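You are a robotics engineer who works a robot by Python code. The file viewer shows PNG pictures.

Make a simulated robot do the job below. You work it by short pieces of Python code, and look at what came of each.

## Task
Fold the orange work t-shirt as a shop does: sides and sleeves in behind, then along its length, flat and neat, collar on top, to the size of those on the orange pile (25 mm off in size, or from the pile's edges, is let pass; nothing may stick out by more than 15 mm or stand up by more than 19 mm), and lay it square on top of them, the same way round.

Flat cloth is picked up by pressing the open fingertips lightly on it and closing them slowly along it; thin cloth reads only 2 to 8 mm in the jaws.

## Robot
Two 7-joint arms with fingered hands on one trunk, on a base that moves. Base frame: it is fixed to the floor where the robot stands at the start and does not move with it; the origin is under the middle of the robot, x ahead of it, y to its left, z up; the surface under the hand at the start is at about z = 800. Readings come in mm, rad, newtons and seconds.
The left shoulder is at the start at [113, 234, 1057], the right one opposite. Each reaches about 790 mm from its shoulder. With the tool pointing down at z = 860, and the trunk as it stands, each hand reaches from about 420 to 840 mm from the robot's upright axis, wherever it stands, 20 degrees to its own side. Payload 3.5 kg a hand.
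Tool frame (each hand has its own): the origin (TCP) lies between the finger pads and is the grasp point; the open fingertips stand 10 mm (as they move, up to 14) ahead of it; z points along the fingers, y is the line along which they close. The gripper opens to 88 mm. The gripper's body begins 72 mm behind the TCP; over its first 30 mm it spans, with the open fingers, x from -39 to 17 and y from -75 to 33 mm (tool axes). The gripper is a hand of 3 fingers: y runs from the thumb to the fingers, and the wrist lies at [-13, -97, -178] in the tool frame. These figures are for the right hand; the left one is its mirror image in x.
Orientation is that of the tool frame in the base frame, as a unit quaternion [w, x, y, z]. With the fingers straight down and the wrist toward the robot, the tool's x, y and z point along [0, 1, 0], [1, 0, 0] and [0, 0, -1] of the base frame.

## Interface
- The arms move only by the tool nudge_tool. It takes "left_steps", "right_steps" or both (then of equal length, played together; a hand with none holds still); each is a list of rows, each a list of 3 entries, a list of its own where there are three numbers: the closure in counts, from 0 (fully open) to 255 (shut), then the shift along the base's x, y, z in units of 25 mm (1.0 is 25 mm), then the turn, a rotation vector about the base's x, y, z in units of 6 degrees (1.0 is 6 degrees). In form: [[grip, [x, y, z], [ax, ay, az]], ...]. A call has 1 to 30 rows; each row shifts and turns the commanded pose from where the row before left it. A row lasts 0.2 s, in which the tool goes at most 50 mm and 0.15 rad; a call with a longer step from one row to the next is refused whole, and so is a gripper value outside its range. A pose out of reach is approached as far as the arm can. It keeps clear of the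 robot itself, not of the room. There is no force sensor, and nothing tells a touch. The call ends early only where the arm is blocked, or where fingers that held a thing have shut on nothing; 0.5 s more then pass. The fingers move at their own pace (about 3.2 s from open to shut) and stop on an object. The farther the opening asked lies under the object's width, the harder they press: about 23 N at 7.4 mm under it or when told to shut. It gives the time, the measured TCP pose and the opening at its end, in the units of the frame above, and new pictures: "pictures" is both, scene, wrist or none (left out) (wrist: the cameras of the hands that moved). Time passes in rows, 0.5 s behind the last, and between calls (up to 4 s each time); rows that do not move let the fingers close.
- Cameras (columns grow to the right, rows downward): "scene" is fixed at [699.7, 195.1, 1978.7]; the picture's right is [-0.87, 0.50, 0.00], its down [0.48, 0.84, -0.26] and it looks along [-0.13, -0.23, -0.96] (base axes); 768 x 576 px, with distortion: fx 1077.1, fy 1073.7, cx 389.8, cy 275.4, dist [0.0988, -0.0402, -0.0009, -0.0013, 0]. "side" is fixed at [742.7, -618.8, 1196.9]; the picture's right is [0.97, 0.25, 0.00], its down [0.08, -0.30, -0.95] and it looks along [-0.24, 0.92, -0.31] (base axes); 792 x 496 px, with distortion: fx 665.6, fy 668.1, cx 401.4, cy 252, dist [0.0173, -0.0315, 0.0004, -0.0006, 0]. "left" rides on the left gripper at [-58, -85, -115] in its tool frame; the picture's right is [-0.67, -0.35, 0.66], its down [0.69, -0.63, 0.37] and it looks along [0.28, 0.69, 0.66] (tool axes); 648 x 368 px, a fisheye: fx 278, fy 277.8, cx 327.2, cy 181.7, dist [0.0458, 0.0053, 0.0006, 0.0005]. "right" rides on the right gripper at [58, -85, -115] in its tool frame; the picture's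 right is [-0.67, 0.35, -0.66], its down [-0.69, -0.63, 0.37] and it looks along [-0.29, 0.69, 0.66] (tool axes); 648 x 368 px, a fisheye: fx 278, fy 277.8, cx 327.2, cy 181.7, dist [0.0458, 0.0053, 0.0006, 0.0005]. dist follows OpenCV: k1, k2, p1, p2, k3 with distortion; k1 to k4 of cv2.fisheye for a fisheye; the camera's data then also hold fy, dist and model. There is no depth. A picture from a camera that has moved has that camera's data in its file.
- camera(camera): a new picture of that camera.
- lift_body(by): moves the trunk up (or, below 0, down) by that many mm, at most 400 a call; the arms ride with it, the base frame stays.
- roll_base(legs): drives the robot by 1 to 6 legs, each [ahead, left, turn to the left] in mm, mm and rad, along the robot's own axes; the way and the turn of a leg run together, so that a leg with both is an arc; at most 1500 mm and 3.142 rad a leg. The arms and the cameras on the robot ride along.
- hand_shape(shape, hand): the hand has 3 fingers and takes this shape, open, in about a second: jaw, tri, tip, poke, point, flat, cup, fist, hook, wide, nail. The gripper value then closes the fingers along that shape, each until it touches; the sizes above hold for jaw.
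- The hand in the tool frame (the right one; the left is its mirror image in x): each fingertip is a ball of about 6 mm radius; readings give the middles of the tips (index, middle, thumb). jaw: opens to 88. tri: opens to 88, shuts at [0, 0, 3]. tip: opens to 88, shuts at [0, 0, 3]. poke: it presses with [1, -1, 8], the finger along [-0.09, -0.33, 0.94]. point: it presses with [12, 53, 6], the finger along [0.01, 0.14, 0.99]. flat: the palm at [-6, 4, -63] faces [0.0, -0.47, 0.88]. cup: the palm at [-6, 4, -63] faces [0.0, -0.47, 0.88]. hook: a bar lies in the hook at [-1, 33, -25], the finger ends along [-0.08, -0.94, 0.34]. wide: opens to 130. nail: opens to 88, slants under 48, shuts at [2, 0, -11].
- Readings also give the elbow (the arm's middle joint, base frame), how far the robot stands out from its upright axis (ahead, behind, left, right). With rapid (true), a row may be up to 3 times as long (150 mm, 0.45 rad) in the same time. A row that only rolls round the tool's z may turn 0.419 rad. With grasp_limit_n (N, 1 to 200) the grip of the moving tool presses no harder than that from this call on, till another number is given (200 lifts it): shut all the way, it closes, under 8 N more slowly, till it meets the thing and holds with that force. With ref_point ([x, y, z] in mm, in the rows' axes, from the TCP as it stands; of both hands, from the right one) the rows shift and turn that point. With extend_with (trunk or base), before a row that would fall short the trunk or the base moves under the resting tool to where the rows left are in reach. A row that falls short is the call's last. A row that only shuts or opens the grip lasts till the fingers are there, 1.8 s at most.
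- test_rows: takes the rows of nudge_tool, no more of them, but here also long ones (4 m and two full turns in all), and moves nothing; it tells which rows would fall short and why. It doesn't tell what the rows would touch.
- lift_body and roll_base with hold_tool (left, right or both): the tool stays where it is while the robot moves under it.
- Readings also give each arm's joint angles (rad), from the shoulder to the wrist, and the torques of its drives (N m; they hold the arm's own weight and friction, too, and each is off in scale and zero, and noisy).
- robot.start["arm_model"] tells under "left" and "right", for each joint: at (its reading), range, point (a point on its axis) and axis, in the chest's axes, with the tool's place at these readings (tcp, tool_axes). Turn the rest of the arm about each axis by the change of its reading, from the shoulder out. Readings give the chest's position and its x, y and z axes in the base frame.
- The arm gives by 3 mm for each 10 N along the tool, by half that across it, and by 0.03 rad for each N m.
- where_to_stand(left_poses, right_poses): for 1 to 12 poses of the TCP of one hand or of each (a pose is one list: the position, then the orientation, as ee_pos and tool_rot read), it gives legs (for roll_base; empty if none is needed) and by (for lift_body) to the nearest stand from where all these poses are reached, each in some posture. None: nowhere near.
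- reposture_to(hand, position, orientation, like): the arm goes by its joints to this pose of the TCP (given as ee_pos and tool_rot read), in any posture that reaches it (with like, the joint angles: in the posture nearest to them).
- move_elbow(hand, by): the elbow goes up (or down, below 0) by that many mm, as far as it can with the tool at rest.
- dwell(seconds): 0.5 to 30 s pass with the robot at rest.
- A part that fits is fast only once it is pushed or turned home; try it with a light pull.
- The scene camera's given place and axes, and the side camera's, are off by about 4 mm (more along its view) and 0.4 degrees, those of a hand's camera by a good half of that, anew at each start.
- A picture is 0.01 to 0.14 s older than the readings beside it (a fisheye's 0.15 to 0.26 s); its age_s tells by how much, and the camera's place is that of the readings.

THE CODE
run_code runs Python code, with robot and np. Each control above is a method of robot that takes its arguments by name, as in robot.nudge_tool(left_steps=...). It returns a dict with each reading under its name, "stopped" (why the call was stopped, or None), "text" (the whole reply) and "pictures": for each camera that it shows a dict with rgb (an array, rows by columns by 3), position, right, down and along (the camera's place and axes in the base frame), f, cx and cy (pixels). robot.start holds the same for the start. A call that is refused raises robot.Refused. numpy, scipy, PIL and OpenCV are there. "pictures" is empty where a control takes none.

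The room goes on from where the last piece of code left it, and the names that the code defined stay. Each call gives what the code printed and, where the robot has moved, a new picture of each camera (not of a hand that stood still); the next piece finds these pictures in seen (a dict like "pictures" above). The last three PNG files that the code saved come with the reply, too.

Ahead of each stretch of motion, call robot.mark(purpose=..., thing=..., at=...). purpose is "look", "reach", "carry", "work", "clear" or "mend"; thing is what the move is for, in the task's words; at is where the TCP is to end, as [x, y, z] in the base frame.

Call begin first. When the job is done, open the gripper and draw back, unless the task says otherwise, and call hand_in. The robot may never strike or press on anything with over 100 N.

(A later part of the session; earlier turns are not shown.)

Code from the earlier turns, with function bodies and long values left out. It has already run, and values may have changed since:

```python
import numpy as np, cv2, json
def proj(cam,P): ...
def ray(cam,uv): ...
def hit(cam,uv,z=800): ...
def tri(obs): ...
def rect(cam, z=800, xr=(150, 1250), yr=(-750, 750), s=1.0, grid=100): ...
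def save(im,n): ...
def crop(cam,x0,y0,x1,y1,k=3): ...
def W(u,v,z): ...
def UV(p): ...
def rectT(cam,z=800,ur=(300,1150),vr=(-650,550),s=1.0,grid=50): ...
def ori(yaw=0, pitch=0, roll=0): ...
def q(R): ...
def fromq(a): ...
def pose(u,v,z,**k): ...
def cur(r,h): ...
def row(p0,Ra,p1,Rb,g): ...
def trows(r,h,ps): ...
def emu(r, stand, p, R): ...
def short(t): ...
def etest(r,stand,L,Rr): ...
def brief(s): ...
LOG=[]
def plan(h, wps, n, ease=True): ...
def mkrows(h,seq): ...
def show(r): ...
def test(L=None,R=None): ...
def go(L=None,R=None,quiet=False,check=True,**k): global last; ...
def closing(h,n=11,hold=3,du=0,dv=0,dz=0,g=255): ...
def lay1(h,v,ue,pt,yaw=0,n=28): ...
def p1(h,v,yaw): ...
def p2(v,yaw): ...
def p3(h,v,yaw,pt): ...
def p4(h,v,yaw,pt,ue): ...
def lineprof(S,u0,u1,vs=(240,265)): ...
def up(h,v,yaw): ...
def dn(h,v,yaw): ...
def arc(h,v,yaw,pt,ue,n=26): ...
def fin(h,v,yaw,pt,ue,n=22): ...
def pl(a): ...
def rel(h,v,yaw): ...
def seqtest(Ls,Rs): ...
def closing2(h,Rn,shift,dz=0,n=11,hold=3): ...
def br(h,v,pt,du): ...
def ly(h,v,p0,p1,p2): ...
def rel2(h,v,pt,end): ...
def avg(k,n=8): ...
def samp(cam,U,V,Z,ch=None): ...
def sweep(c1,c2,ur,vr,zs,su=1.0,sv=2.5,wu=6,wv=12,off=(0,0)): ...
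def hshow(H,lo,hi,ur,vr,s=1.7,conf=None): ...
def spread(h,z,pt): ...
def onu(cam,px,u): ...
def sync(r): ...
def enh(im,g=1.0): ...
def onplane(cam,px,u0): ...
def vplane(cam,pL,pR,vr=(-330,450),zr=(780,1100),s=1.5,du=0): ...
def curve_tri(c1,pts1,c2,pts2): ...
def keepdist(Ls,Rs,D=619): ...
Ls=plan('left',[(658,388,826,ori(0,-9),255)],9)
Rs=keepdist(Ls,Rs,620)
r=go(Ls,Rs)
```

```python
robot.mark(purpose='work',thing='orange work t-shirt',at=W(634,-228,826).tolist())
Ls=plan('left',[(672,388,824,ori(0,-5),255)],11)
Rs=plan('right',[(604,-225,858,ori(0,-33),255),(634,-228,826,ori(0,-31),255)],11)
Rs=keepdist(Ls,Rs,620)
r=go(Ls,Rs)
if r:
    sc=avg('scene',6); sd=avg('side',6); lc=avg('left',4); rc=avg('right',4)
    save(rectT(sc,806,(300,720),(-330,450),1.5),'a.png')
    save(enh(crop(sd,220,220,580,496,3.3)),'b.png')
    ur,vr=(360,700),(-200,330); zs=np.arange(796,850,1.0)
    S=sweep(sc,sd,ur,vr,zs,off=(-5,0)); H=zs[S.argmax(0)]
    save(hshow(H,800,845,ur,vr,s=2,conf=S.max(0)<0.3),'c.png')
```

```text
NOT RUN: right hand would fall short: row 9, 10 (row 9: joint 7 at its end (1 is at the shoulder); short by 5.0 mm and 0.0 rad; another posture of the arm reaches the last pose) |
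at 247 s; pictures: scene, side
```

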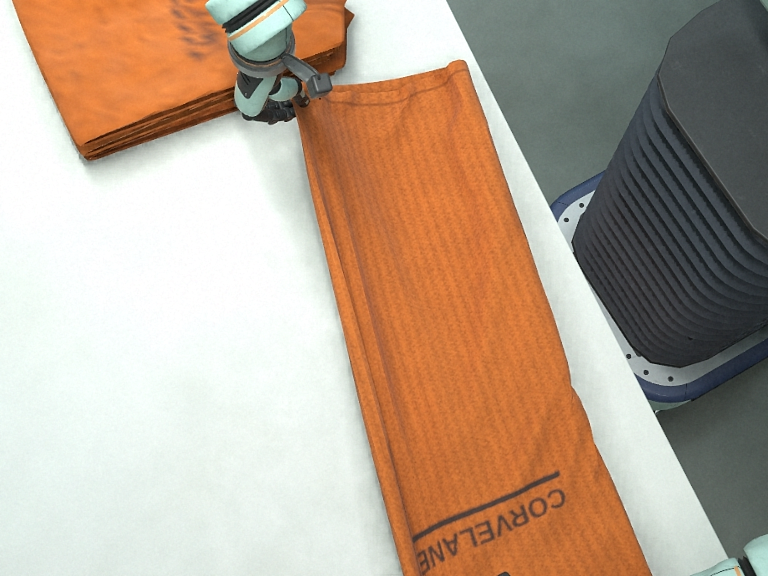

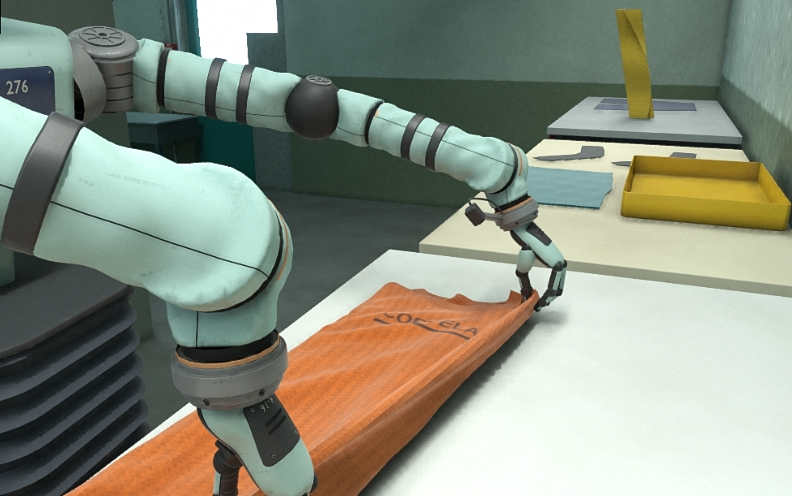

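```python
Rs=plan('right',[(604,-225,858,ori(0,-30),255),(634,-228,826,ori(0,-26),255)],11)
Rs=keepdist(Ls,Rs,620)
r=go(Ls,Rs)
if r:
    sc=avg('scene',6); sd=avg('side',6); lc=avg('left',4); rc=avg('right',4)
    save(rectT(sc,806,(300,720),(-330,450),1.5),'a.png')
    save(enh(crop(sd,220,220,580,496,3.3)),'b.png')
    ur,vr=(360,700),(-200,330); zs=np.arange(796,850,1.0)
    S=sweep(sc,sd,ur,vr,zs,off=(-5,0)); H=zs[S.argmax(0)]
    save(hshow(H,800,845,ur,vr,s=2,conf=S.max(0)<0.3),'c.png')
```

```text
left uvz [675.1 387.9 822.4] err [ 3.1 -0.1 -1.6] rot [-0.1  0.2 -0.2] w 2.3 tips [[-5.0, 9.0, 3.1], [9.0, 5.8, 3.2], [-1.2, -2.4, 1.1]] 
   q [1.382, 0.691, -1.375, 0.545, 1.885, -0.86, 0.225] tq [23.01, 4.78, 2.06, -0.75, -0.32, 0.18, 0.06]
right uvz [ 635.9 -230.2  825.5] err [ 1.9  0.6 -0.5] rot [ 0.3  0.2 -0.1] w 3.2 tips [[3.5, 6.4, 3.5], [-9.5, 8.1, 2.8], [0.3, -5.5, 1.8]] 
   q [1.564, 0.927, -1.803, 1.068, -1.634, 1.096, -2.889] tq [16.4, 6.67, 3.21, -3.19, -0.54, -0.2, -0.05]
t 249.8 stopped None chest [19.3, 0.1, 1141.1] base [-3.6, -1.2, 0.001]
at 250 s; pictures: scene, right, left, side, a.png, b.png, c.png
```

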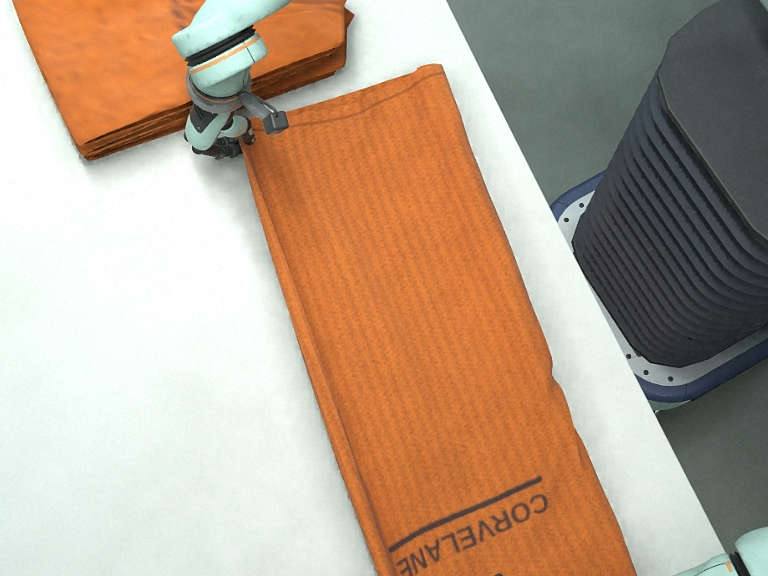

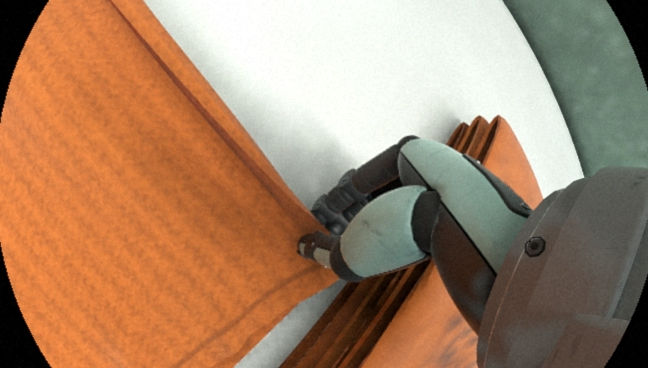

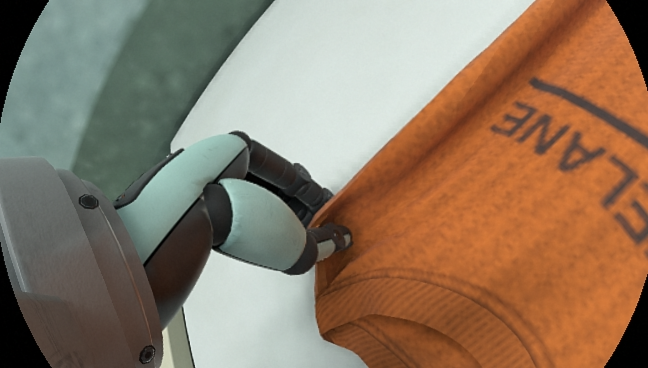

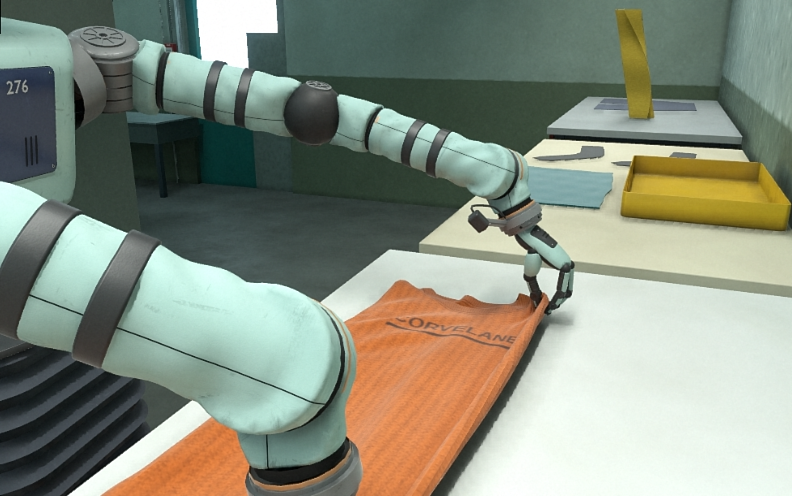

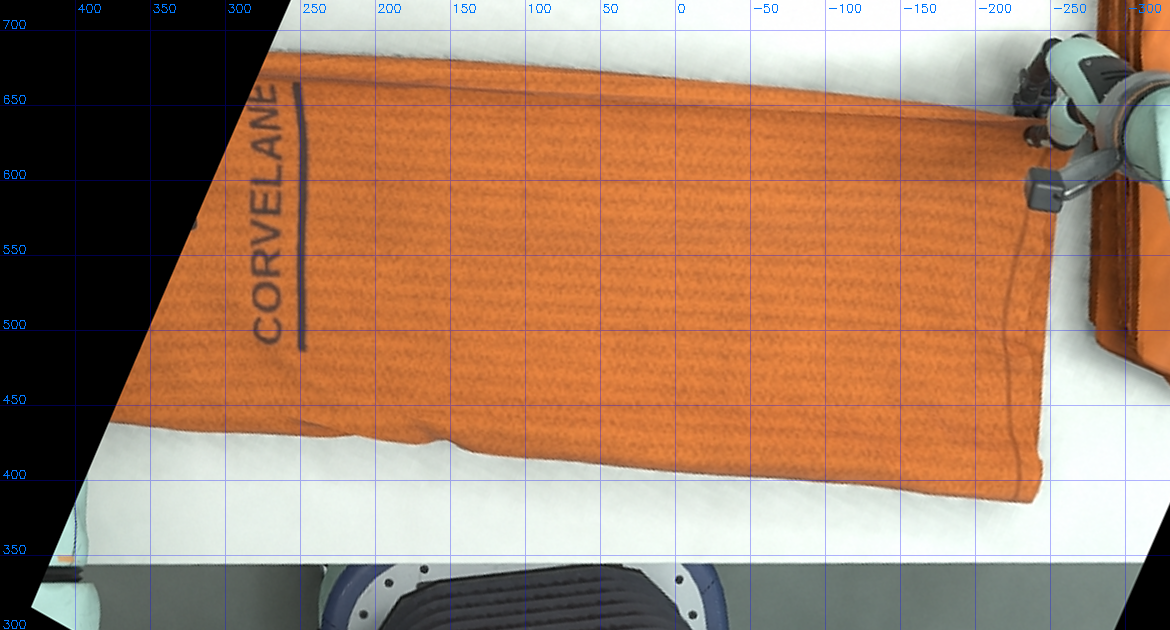

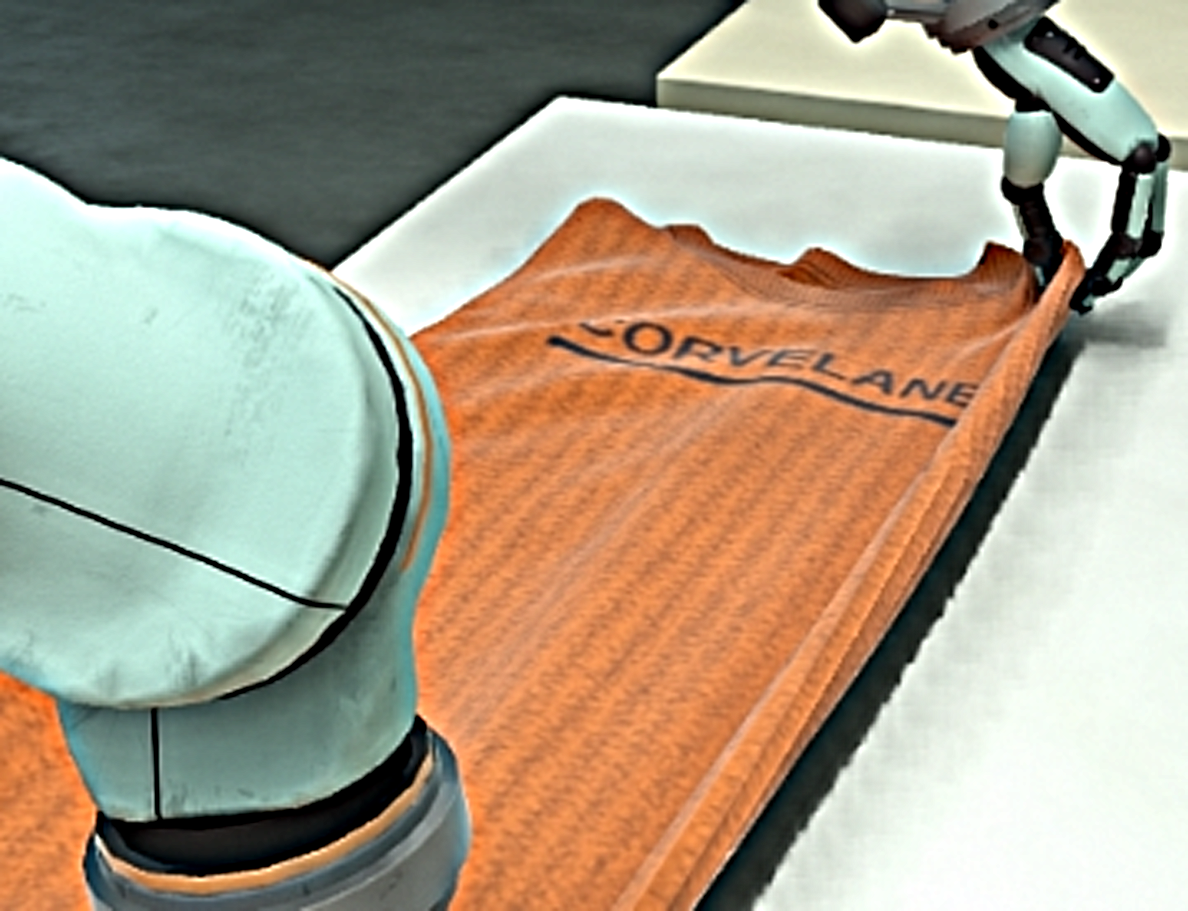

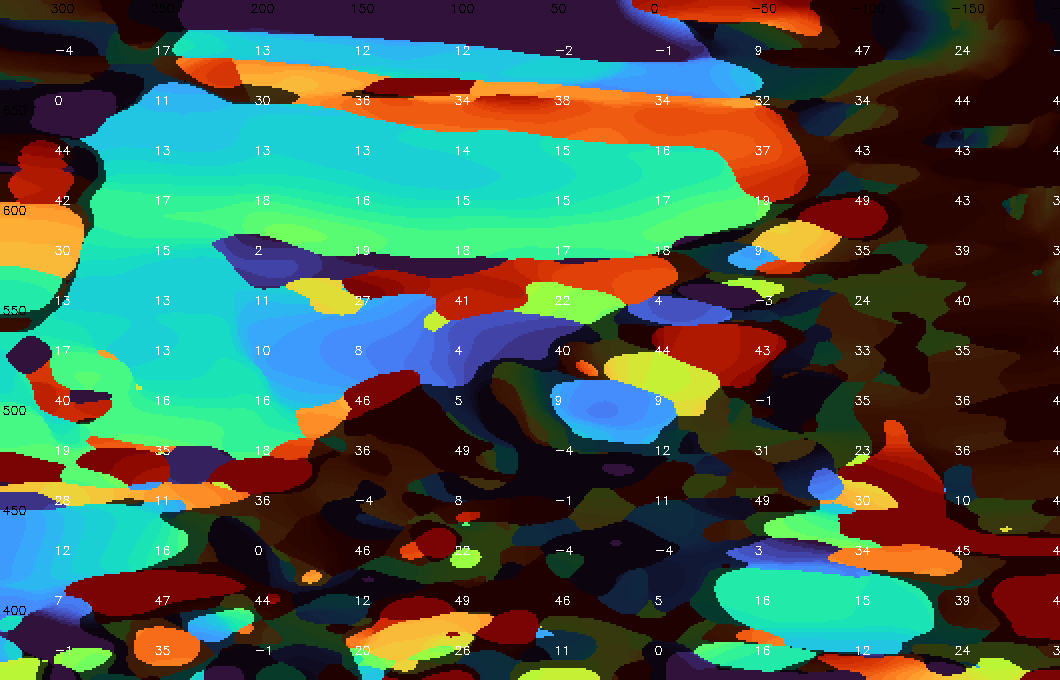

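```python
robot.mark(purpose='work',thing='orange work t-shirt',at=W(680,-230,826).tolist())
d=W(43,0,0)
r=robot.roll_base(legs=[[float(d[0]),float(d[1]),0.0]]); last=r; LOG.append(r); sync(r); show(r)
sc=avg('scene',8); sd=avg('side',8); lc=avg('left',4); rc=avg('right',4)
save(rectT(sc,806,(340,760),(-330,450),1.5),'a.png')
save(enh(crop(sd,260,220,620,496,3.3)),'b.png')
ur,vr=(400,740),(-200,330); zs=np.arange(796,850,1.0)
S=sweep(sc,sd,ur,vr,zs,off=(-5,0)); H=zs[S.argmax(0)]
save(hshow(H,800,845,ur,vr,s=2,conf=S.max(0)<0.3),'c.png')
```

```text
left uvz [718.7 386.3 822.1] err [0. 0. 0.] rot [0. 0. 0.] w 2.3 tips [[-5.0, 9.0, 3.1], [9.0, 5.8, 3.2], [-1.2, -2.4, 1.1]] 
   q [1.382, 0.695, -1.375, 0.55, 1.883, -0.86, 0.229] tq [23.14, 4.76, 1.79, -1.16, -0.29, 0.19, 0.01]
right uvz [ 678.1 -231.9  825.3] err [0. 0. 0.] rot [0. 0. 0.] w 3.2 tips [[3.5, 6.4, 3.5], [-9.5, 8.1, 2.8], [0.3, -5.5, 1.8]] 
   q [1.566, 0.93, -1.803, 1.073, -1.637, 1.096, -2.885] tq [16.27, 6.18, 3.16, -3.39, -0.46, -0.18, -0.08]
t 251.4 stopped None chest [62.2, -5.3, 1141.1] base [40.2, -5.7, 0.001]
at 252 s; pictures: scene, right, left, side, a.png, b.png, c.png
```

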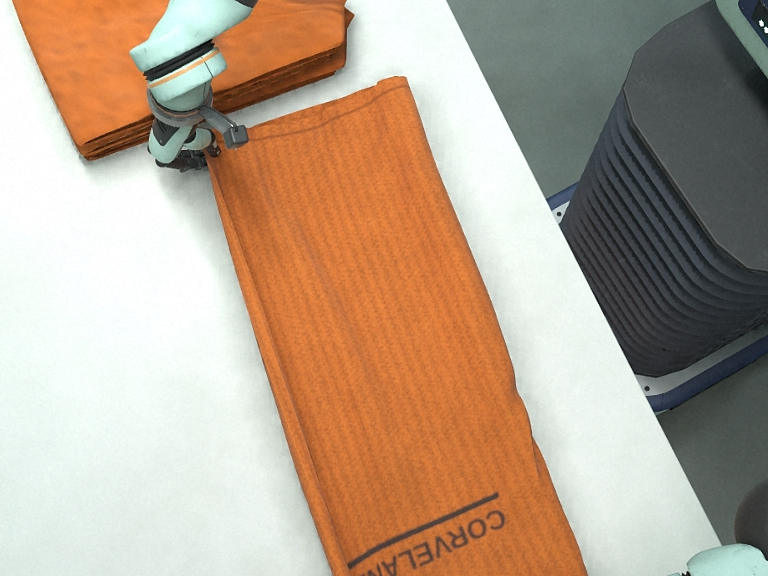

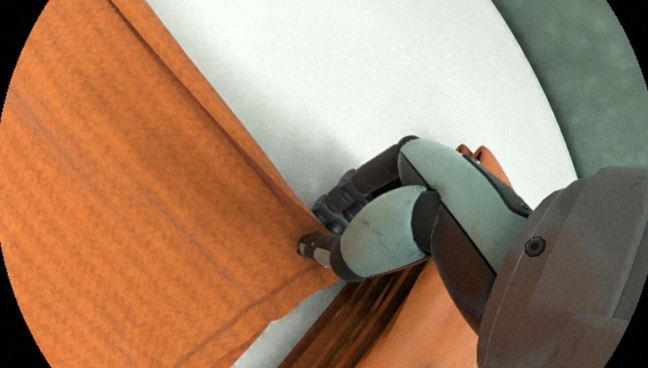

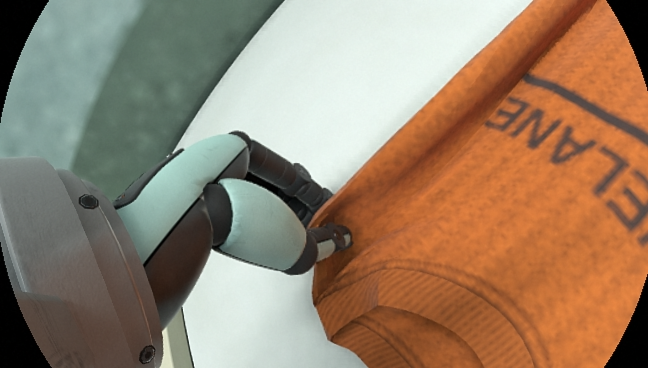

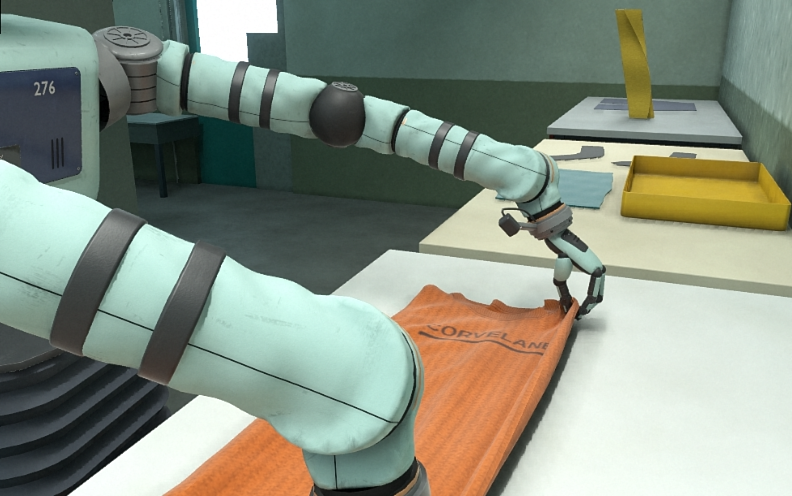

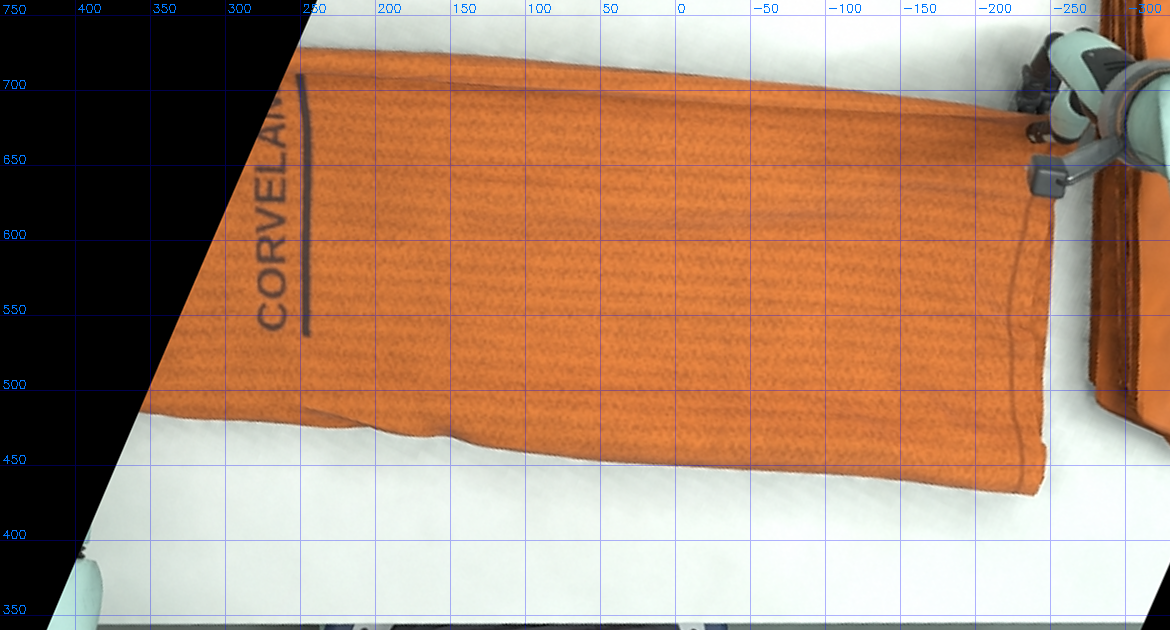

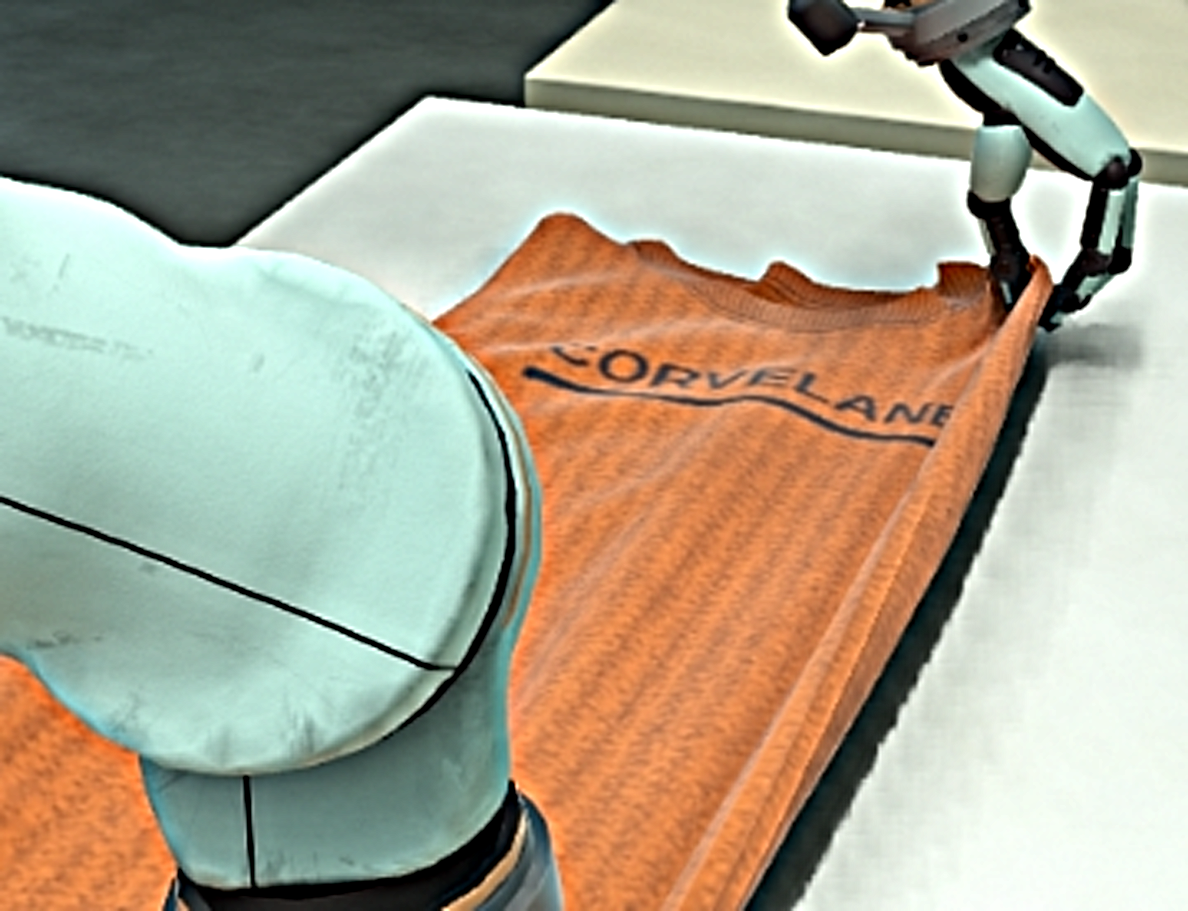

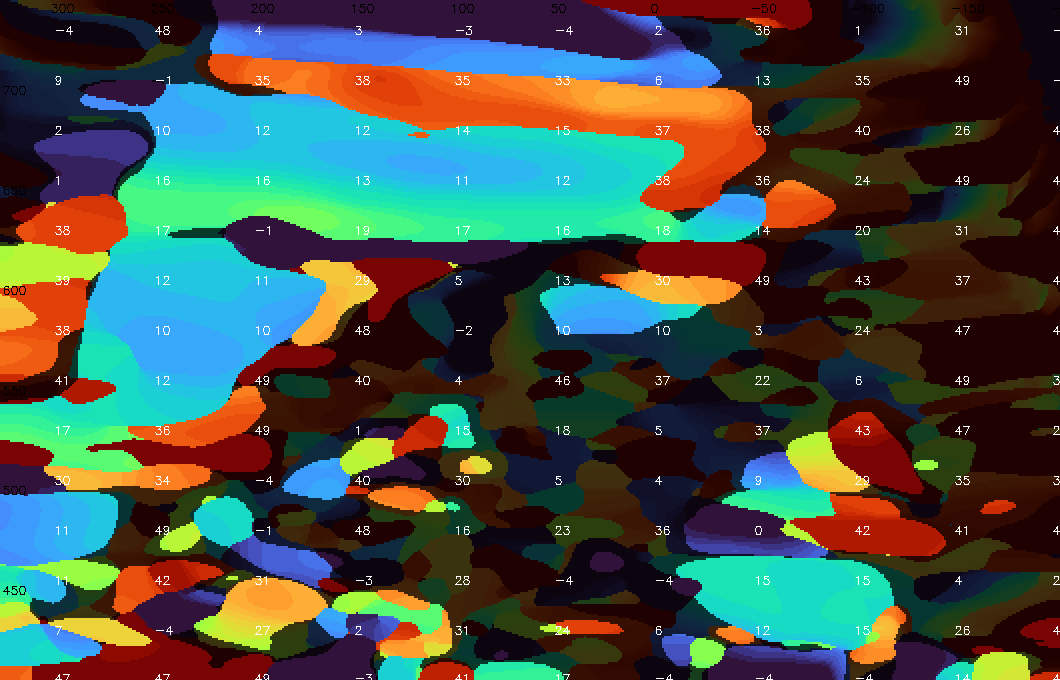

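```python
robot.mark(purpose='work',thing='orange work t-shirt',at=W(697,-231,820).tolist())
Ls=plan('left',[(721,386,819,ori(0,-3),255,0.4),(736,385,821,ori(0,8),150,2)],12)
Rs=plan('right',[(681,-231,820,ori(0,-24),255,0.4),(697,-231,820,ori(0,0),150,2)],12)
r=go(Ls,Rs)
if r:
    sc=avg('scene',6); sd=avg('side',6); lc=avg('left',4); rc=avg('right',4)
    save(rectT(sc,806,(380,800),(-330,450),1.5),'a.png')
    save(enh(crop(sd,300,220,660,496,3.3)),'b.png')
```

```text
left uvz [734.4 385.  821.9] err [-1.6  0.   0.9] rot [-0.1 -0.  -0. ] w 34.5 tips [[-5.3, 23.4, 3.1], [9.9, 24.4, 3.4], [0.2, -23.5, 3.5]] 
   q [1.34, 0.796, -1.452, 0.773, 1.606, -0.503, 0.403] tq [22.11, 4.09, 2.55, -0.46, 0.06, 0.31, 0.07]
right uvz [ 695.2 -230.5  820.8] err [-1.8  0.5  0.8] rot [0.3 0.1 0. ] w 35.0 tips [[5.9, 23.0, 2.1], [-8.6, 24.3, 2.7], [-0.2, -24.0, 3.4]] 
   q [1.531, 1.082, -1.833, 1.463, -2.368, 0.719, -2.014] tq [14.14, 5.23, 4.63, -2.33, -0.16, -0.21, -0.02]
t 254.8 stopped None chest [60.2, -5.1, 1141.1] base [39.9, -5.7, 0.001]
at 255 s; pictures: scene, right, left, side, a.png, b.png
```

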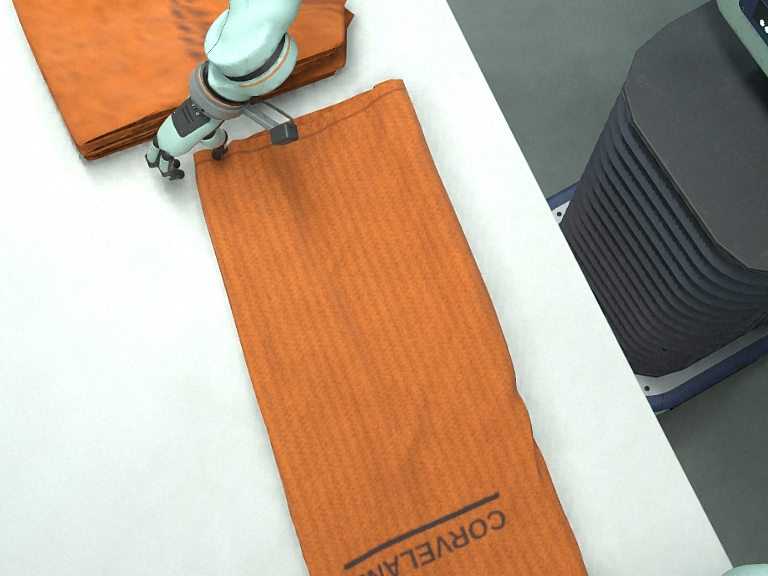

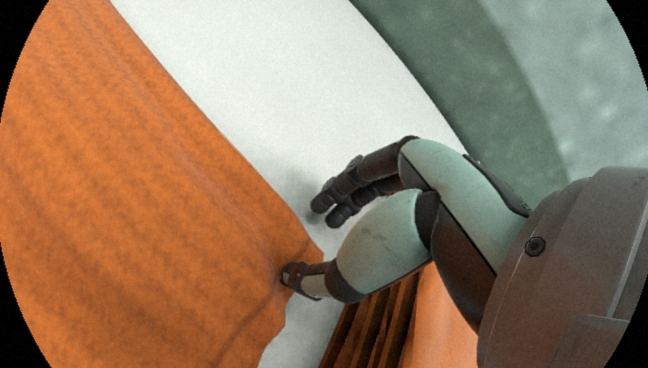

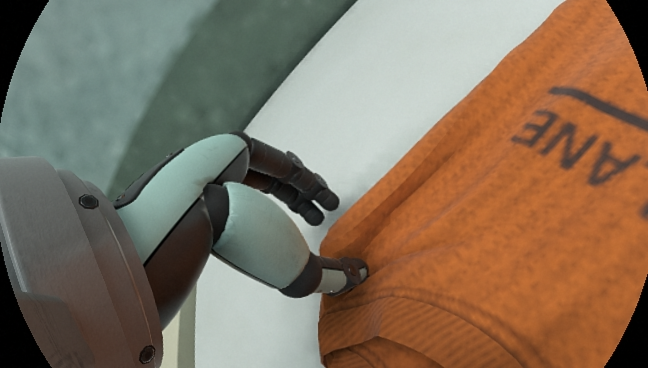

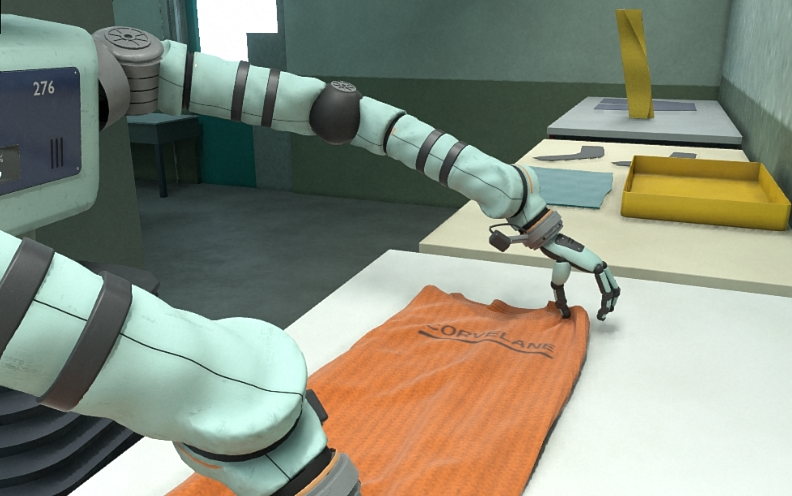

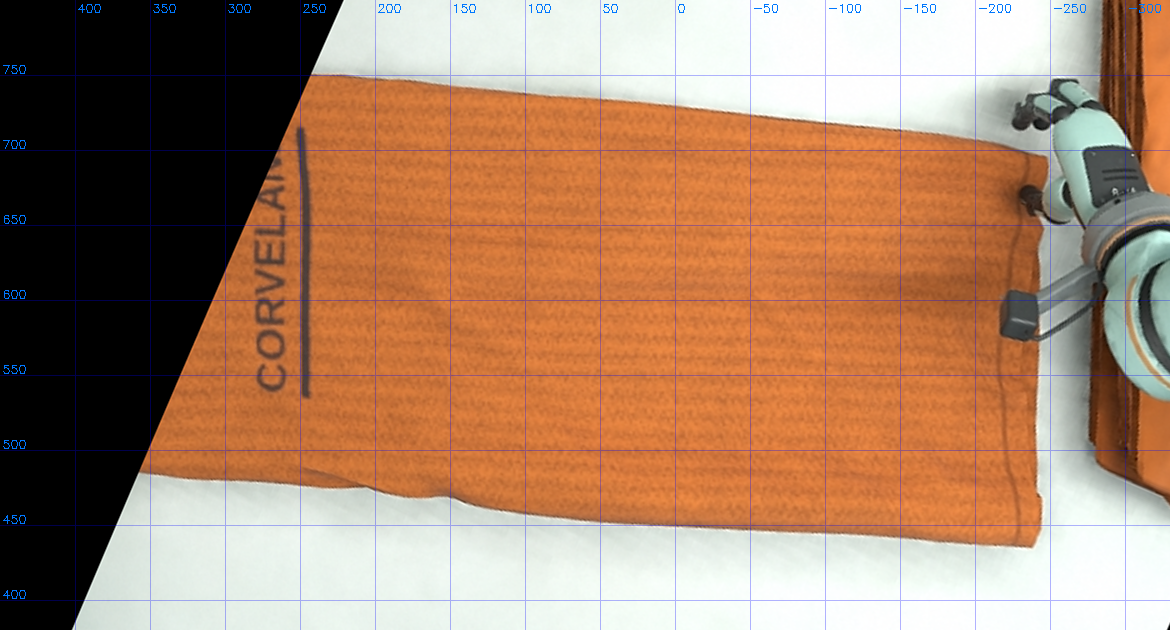

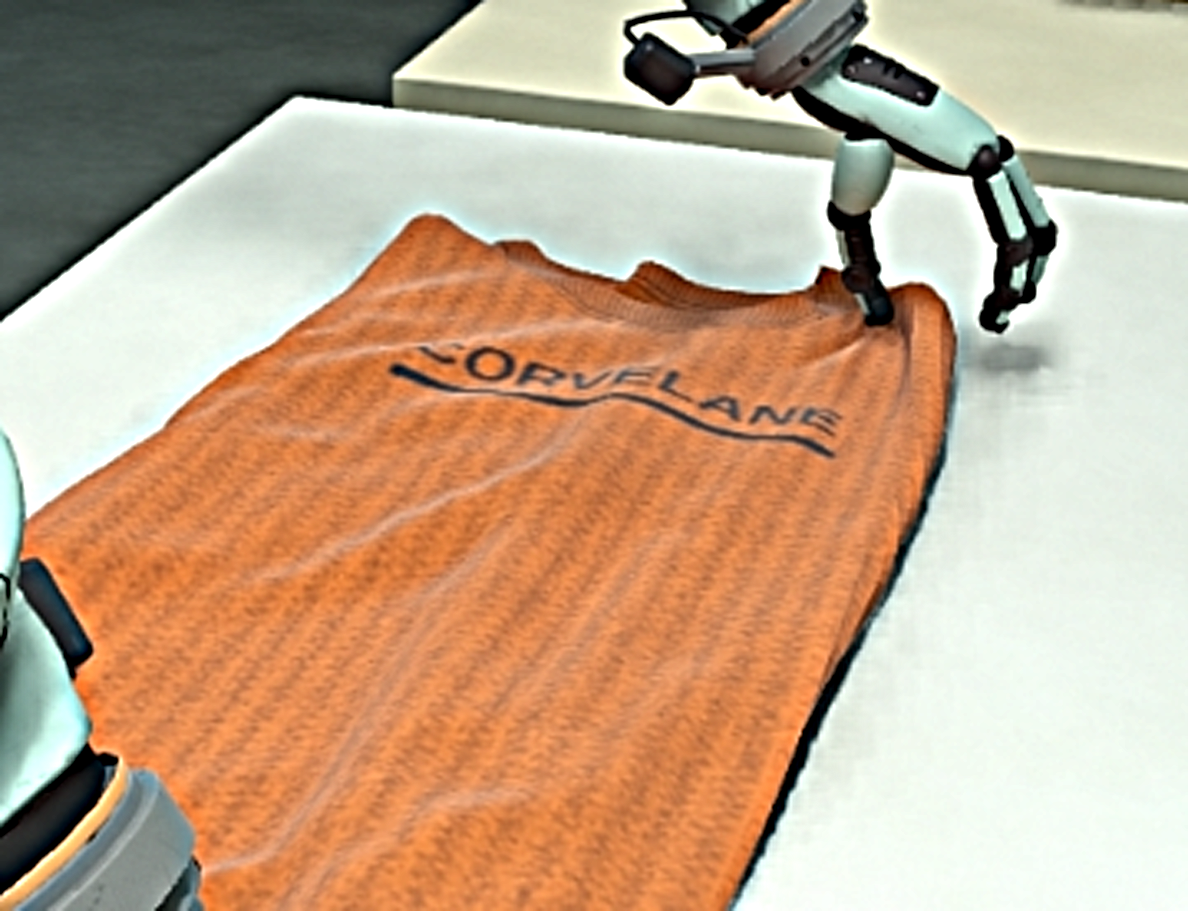

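```python
print(last['text'][-900:])
FL=(712,80); NR=(480,80)
for st_ in [(55,200,-25),(55,250,-30),(55,300,-35),(55,350,-40),(55,400,-45),(70,250,-35),(70,300,-40),(70,200,-35)]:
    L=[(734,385,900,0,8),(FL[0],FL[1],920,-90,0),(FL[0],FL[1],807,-90,0),(FL[0],FL[1],1000,-90,0),(FL[0],FL[1],1220,-90,0)]
    R_=[(695,-230,900,0,0),(NR[0],NR[1],920,-90,0),(NR[0],NR[1],807,-90,0),(NR[0],NR[1],1000,-90,0),(NR[0],NR[1],1220,-90,0)]
    kw={}
    for h,seq in (('left',L),('right',R_)):
        poses=[(W(*seq[0][:3]),ori(*seq[0][3:]))]+[emu(last,st_,W(*a[:3]),ori(*a[3:])) for a in seq[1:]]
        kw[h+'_steps']=trows(last,h,poses)
    print(st_,short(robot.test_rows(**kw))[:420])
```

```text
34, 0.796, -1.452, 0.773, 1.606, -0.503, 0.403]
left_joint torques: [22.11, 4.09, 2.55, -0.46, 0.06, 0.31, 0.07]
left_elbow: [383.0, 361.0, 1085.0]
right_ee_pos: [664.6, -307.7, 820.8]
right_tool_rot: [-0.003, 0.746, 0.666, 0.001]
right_width: 35.0
right_shape: jaw
right_fingertips: [[5.9, 23.0, 2.1], [-8.6, 24.3, 2.7], [-0.2, -24.0, 3.4]]
right_joint angles: [1.531, 1.082, -1.833, 1.463, -2.368, 0.719, -2.014]
right_joint torques: [14.14, 5.23, 4.63, -2.33, -0.16, -0.21, -0.02]
right_elbow: [353.0, -429.0, 1158.0]
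left joints allow a turn about the tool's z of: [0.0, 0.0]
right joints allow a turn about the tool's z of: [1.745, -0.349]
trunk travel left (down, up): [-218.0, 236.0]
robot x, y, heading: [39.9, -5.7, 0.001]
stands out: [780.0, 250.0, 430.0, 500.0]
chest position: [60.2, -5.1, 1141.1]
chest axes: [[0.9884, -0.0017, -0.1517], [0.0018, 1.0, 0.0001], [0.1517, -0.0004, 0.9884]]
(55, 200, -25) every row is in reach | 
(55, 250, -30) every row is in reach | 
(55, 300, -35) every row is in reach | 
(55, 350, -40) left hand would fall short: row 5 (row 5: the arm is stretched; short by 17.0 mm and 0.0 rad; no clear posture reaches the last pose from here; it does with the base 100.0 mm ahead and 0.0 to the left; it does with the tool turned by [0.332, -0.401, 0.0] rad about the base axes) | 
(55, 400, -45) left hand would fall short: row 5 (row 5: the arm is stretched; short by 42.0 mm and 0.0 rad; no clear posture reaches the last pose from here; it does with the base 100.0 mm ahead and 0.0 to the left; it does with the tool turned by [0.367, -0.367, 0.0] rad about the base axes) | right hand would fall short: row 5 (row 5: the arm would meet the robot's body; short by 33.0 mm and 0.0 rad; the last pose is in reach wi
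(70, 250, -35) right hand would fall short: row 5 (row 5: the arm would meet the robot's body; short by 55.0 mm and 0.0 rad; the last pose is in reach with the trunk moved by 100.0 mm) | 
(70, 300, -40) right hand would fall short: row 5 (row 5: the arm would meet the robot's body; short by 19.0 mm and 0.0 rad; the last pose is in reach with the trunk moved by 50.0 mm) | 
(70, 200, -35) right hand would fall short: row 2, 3, 4, 5 (row 2: the arm would meet the robot's body; short by 12.0 mm and 0.017 rad; no clear posture reaches the last pose from here; it does with the base 71.0 mm ahead and 71.0 to the left; it does with the tool turned by [0.262, -0.052, 0.0] rad about the base axes) |
at 255 s; pictures: scene, side
```

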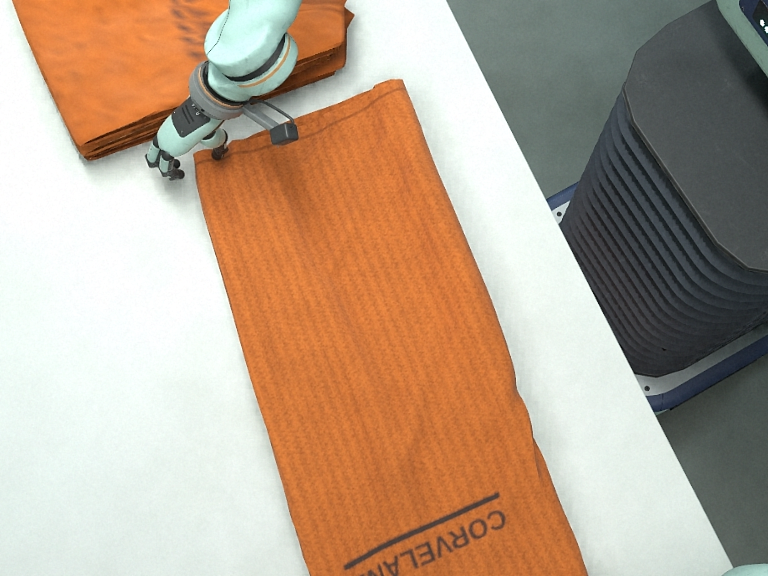

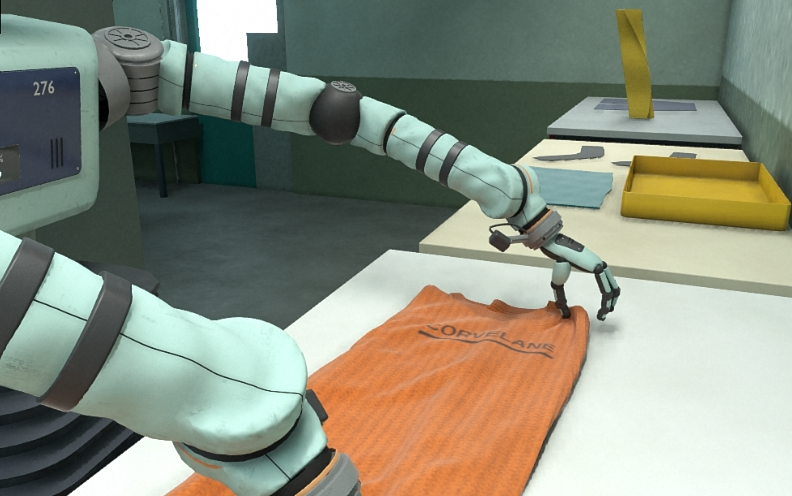

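```python
ST=(55,250,-30)
pL,RL=emu(last,ST,W(FL[0],FL[1],950),ori(-90,0)); pR,RR_=emu(last,ST,W(NR[0],NR[1],950),ori(-90,0))
print(UV(pL),UV(pR))
robot.mark(purpose='reach',thing='orange work t-shirt',at=W(FL[0],FL[1],950).tolist())
Ls=plan('left',[(732,385,865,ori(0,8),140,0.6),(*UV(pL),RL,110,3)],18)
Rs=plan('right',[(693,-230,865,ori(0,0),140,0.6),(*UV(pR),RR_,110,3)],18)
r=go(Ls,Rs)
if r:
    sc=avg('scene',8); sd=avg('side',8); lc=avg('left',4); rc=avg('right',4)
    save(rectT(sc,806,(380,800),(-330,450),1.5),'a.png')
    save(enh(crop(sd,160,220,660,496,2.6)),'b.png')
```

```text
[669.28814904 253.6254799  950.        ] [482.93144949 115.44016761 950.        ]
Traceback (most recent call last):
  File "code116", line 8, in <module>
    r=go(Ls,Rs)
  File "code9", line 44, in go
    r=robot.nudge_tool(**kw,**k)
Refused: row 15 steps farther than a row can; nothing moved
at 255 s; pictures: scene, side
```

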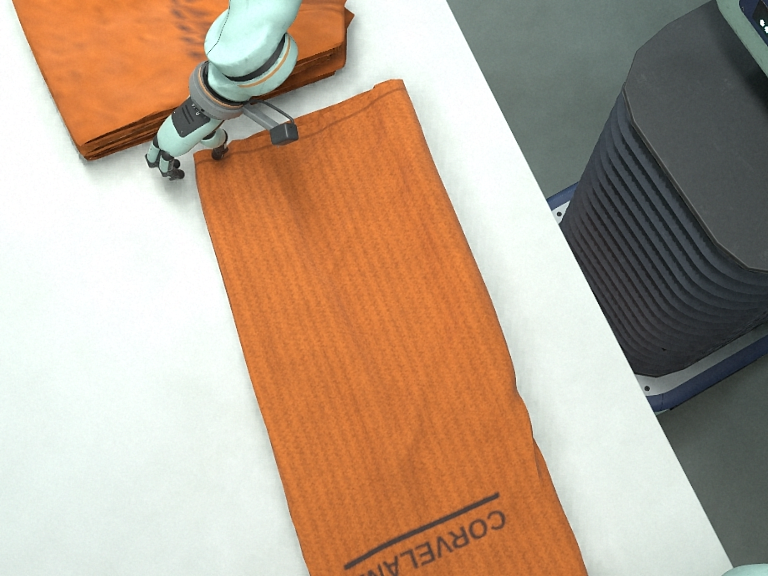

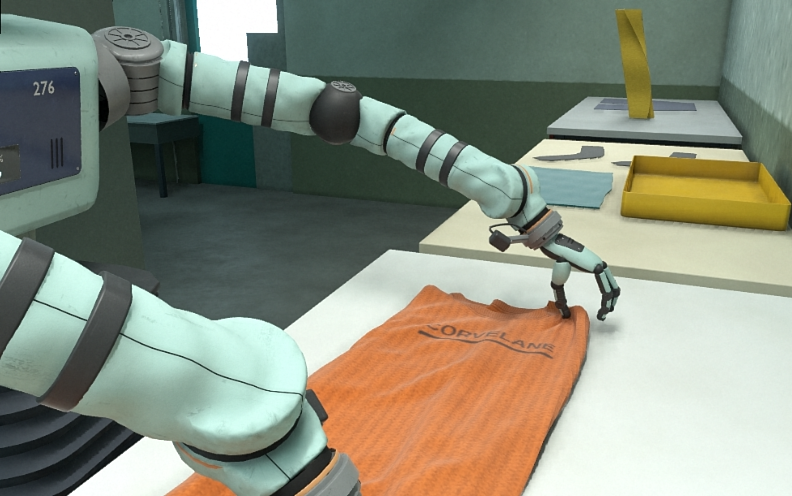

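```python
sc0=avg('scene',8); sd0=avg('side',8); lc0=avg('left',6); rc0=avg('right',6)
Ls=plan('left',[(732,385,865,ori(0,8),140,0.5),(*UV(pL),RL,110,3)],24)
Rs=plan('right',[(693,-230,865,ori(0,0),140,0.5),(*UV(pR),RR_,110,3)],24)
r=go(Ls,Rs)
if r:
    sc=avg('scene',8); sd=avg('side',8); lc=avg('left',4); rc=avg('right',4)
    save(rectT(sc,806,(380,800),(-330,450),1.5),'a.png')
    save(enh(crop(sd,160,220,660,496,2.6)),'b.png')
    ur,vr=(420,770),(-200,330); zs=np.arange(796,840,1.0)
    S0=sweep(sc0,sd0,ur,vr,zs,off=(-5,0)); S1=sweep(sc,sd,ur,vr,zs,off=(-5,0)); S=np.where((S0.max(0)>S1.max(0))[None],S0,S1); H=zs[S.argmax(0)]
    save(hshow(H,800,840,ur,vr,s=2,conf=S.max(0)<0.3),'c.png')
```

```text
left uvz [666.3 254.  951. ] err [-3.   0.3  1. ] rot [-0.1  0.1  0.2] w 49.9 tips [[-5.1, 30.8, 3.5], [9.3, 30.1, 2.7], [0.0, -31.7, 2.9]] 
   q [1.457, 0.894, -1.155, 1.087, 2.229, -1.204, -0.328] tq [21.74, 3.08, 3.59, 0.47, 0.33, 0.18, 0.05]
right uvz [482.7 115.9 951. ] err [-0.2  0.4  1. ] rot [ 0.1 -0.1  0.1] w 49.2 tips [[4.7, 31.1, 2.9], [-9.3, 30.4, 3.2], [-0.1, -30.8, 2.7]] 
   q [2.089, 0.161, -1.717, 1.395, -2.217, 2.11, -1.248] tq [14.13, 5.54, 3.94, -3.07, -0.3, 0.1, 0.0]
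t 260.8 stopped None chest [60.4, -3.4, 1140.5] base [39.9, -5.7, 0.001]
at 261 s; pictures: scene, right, left, side, a.png, b.png, c.png
```

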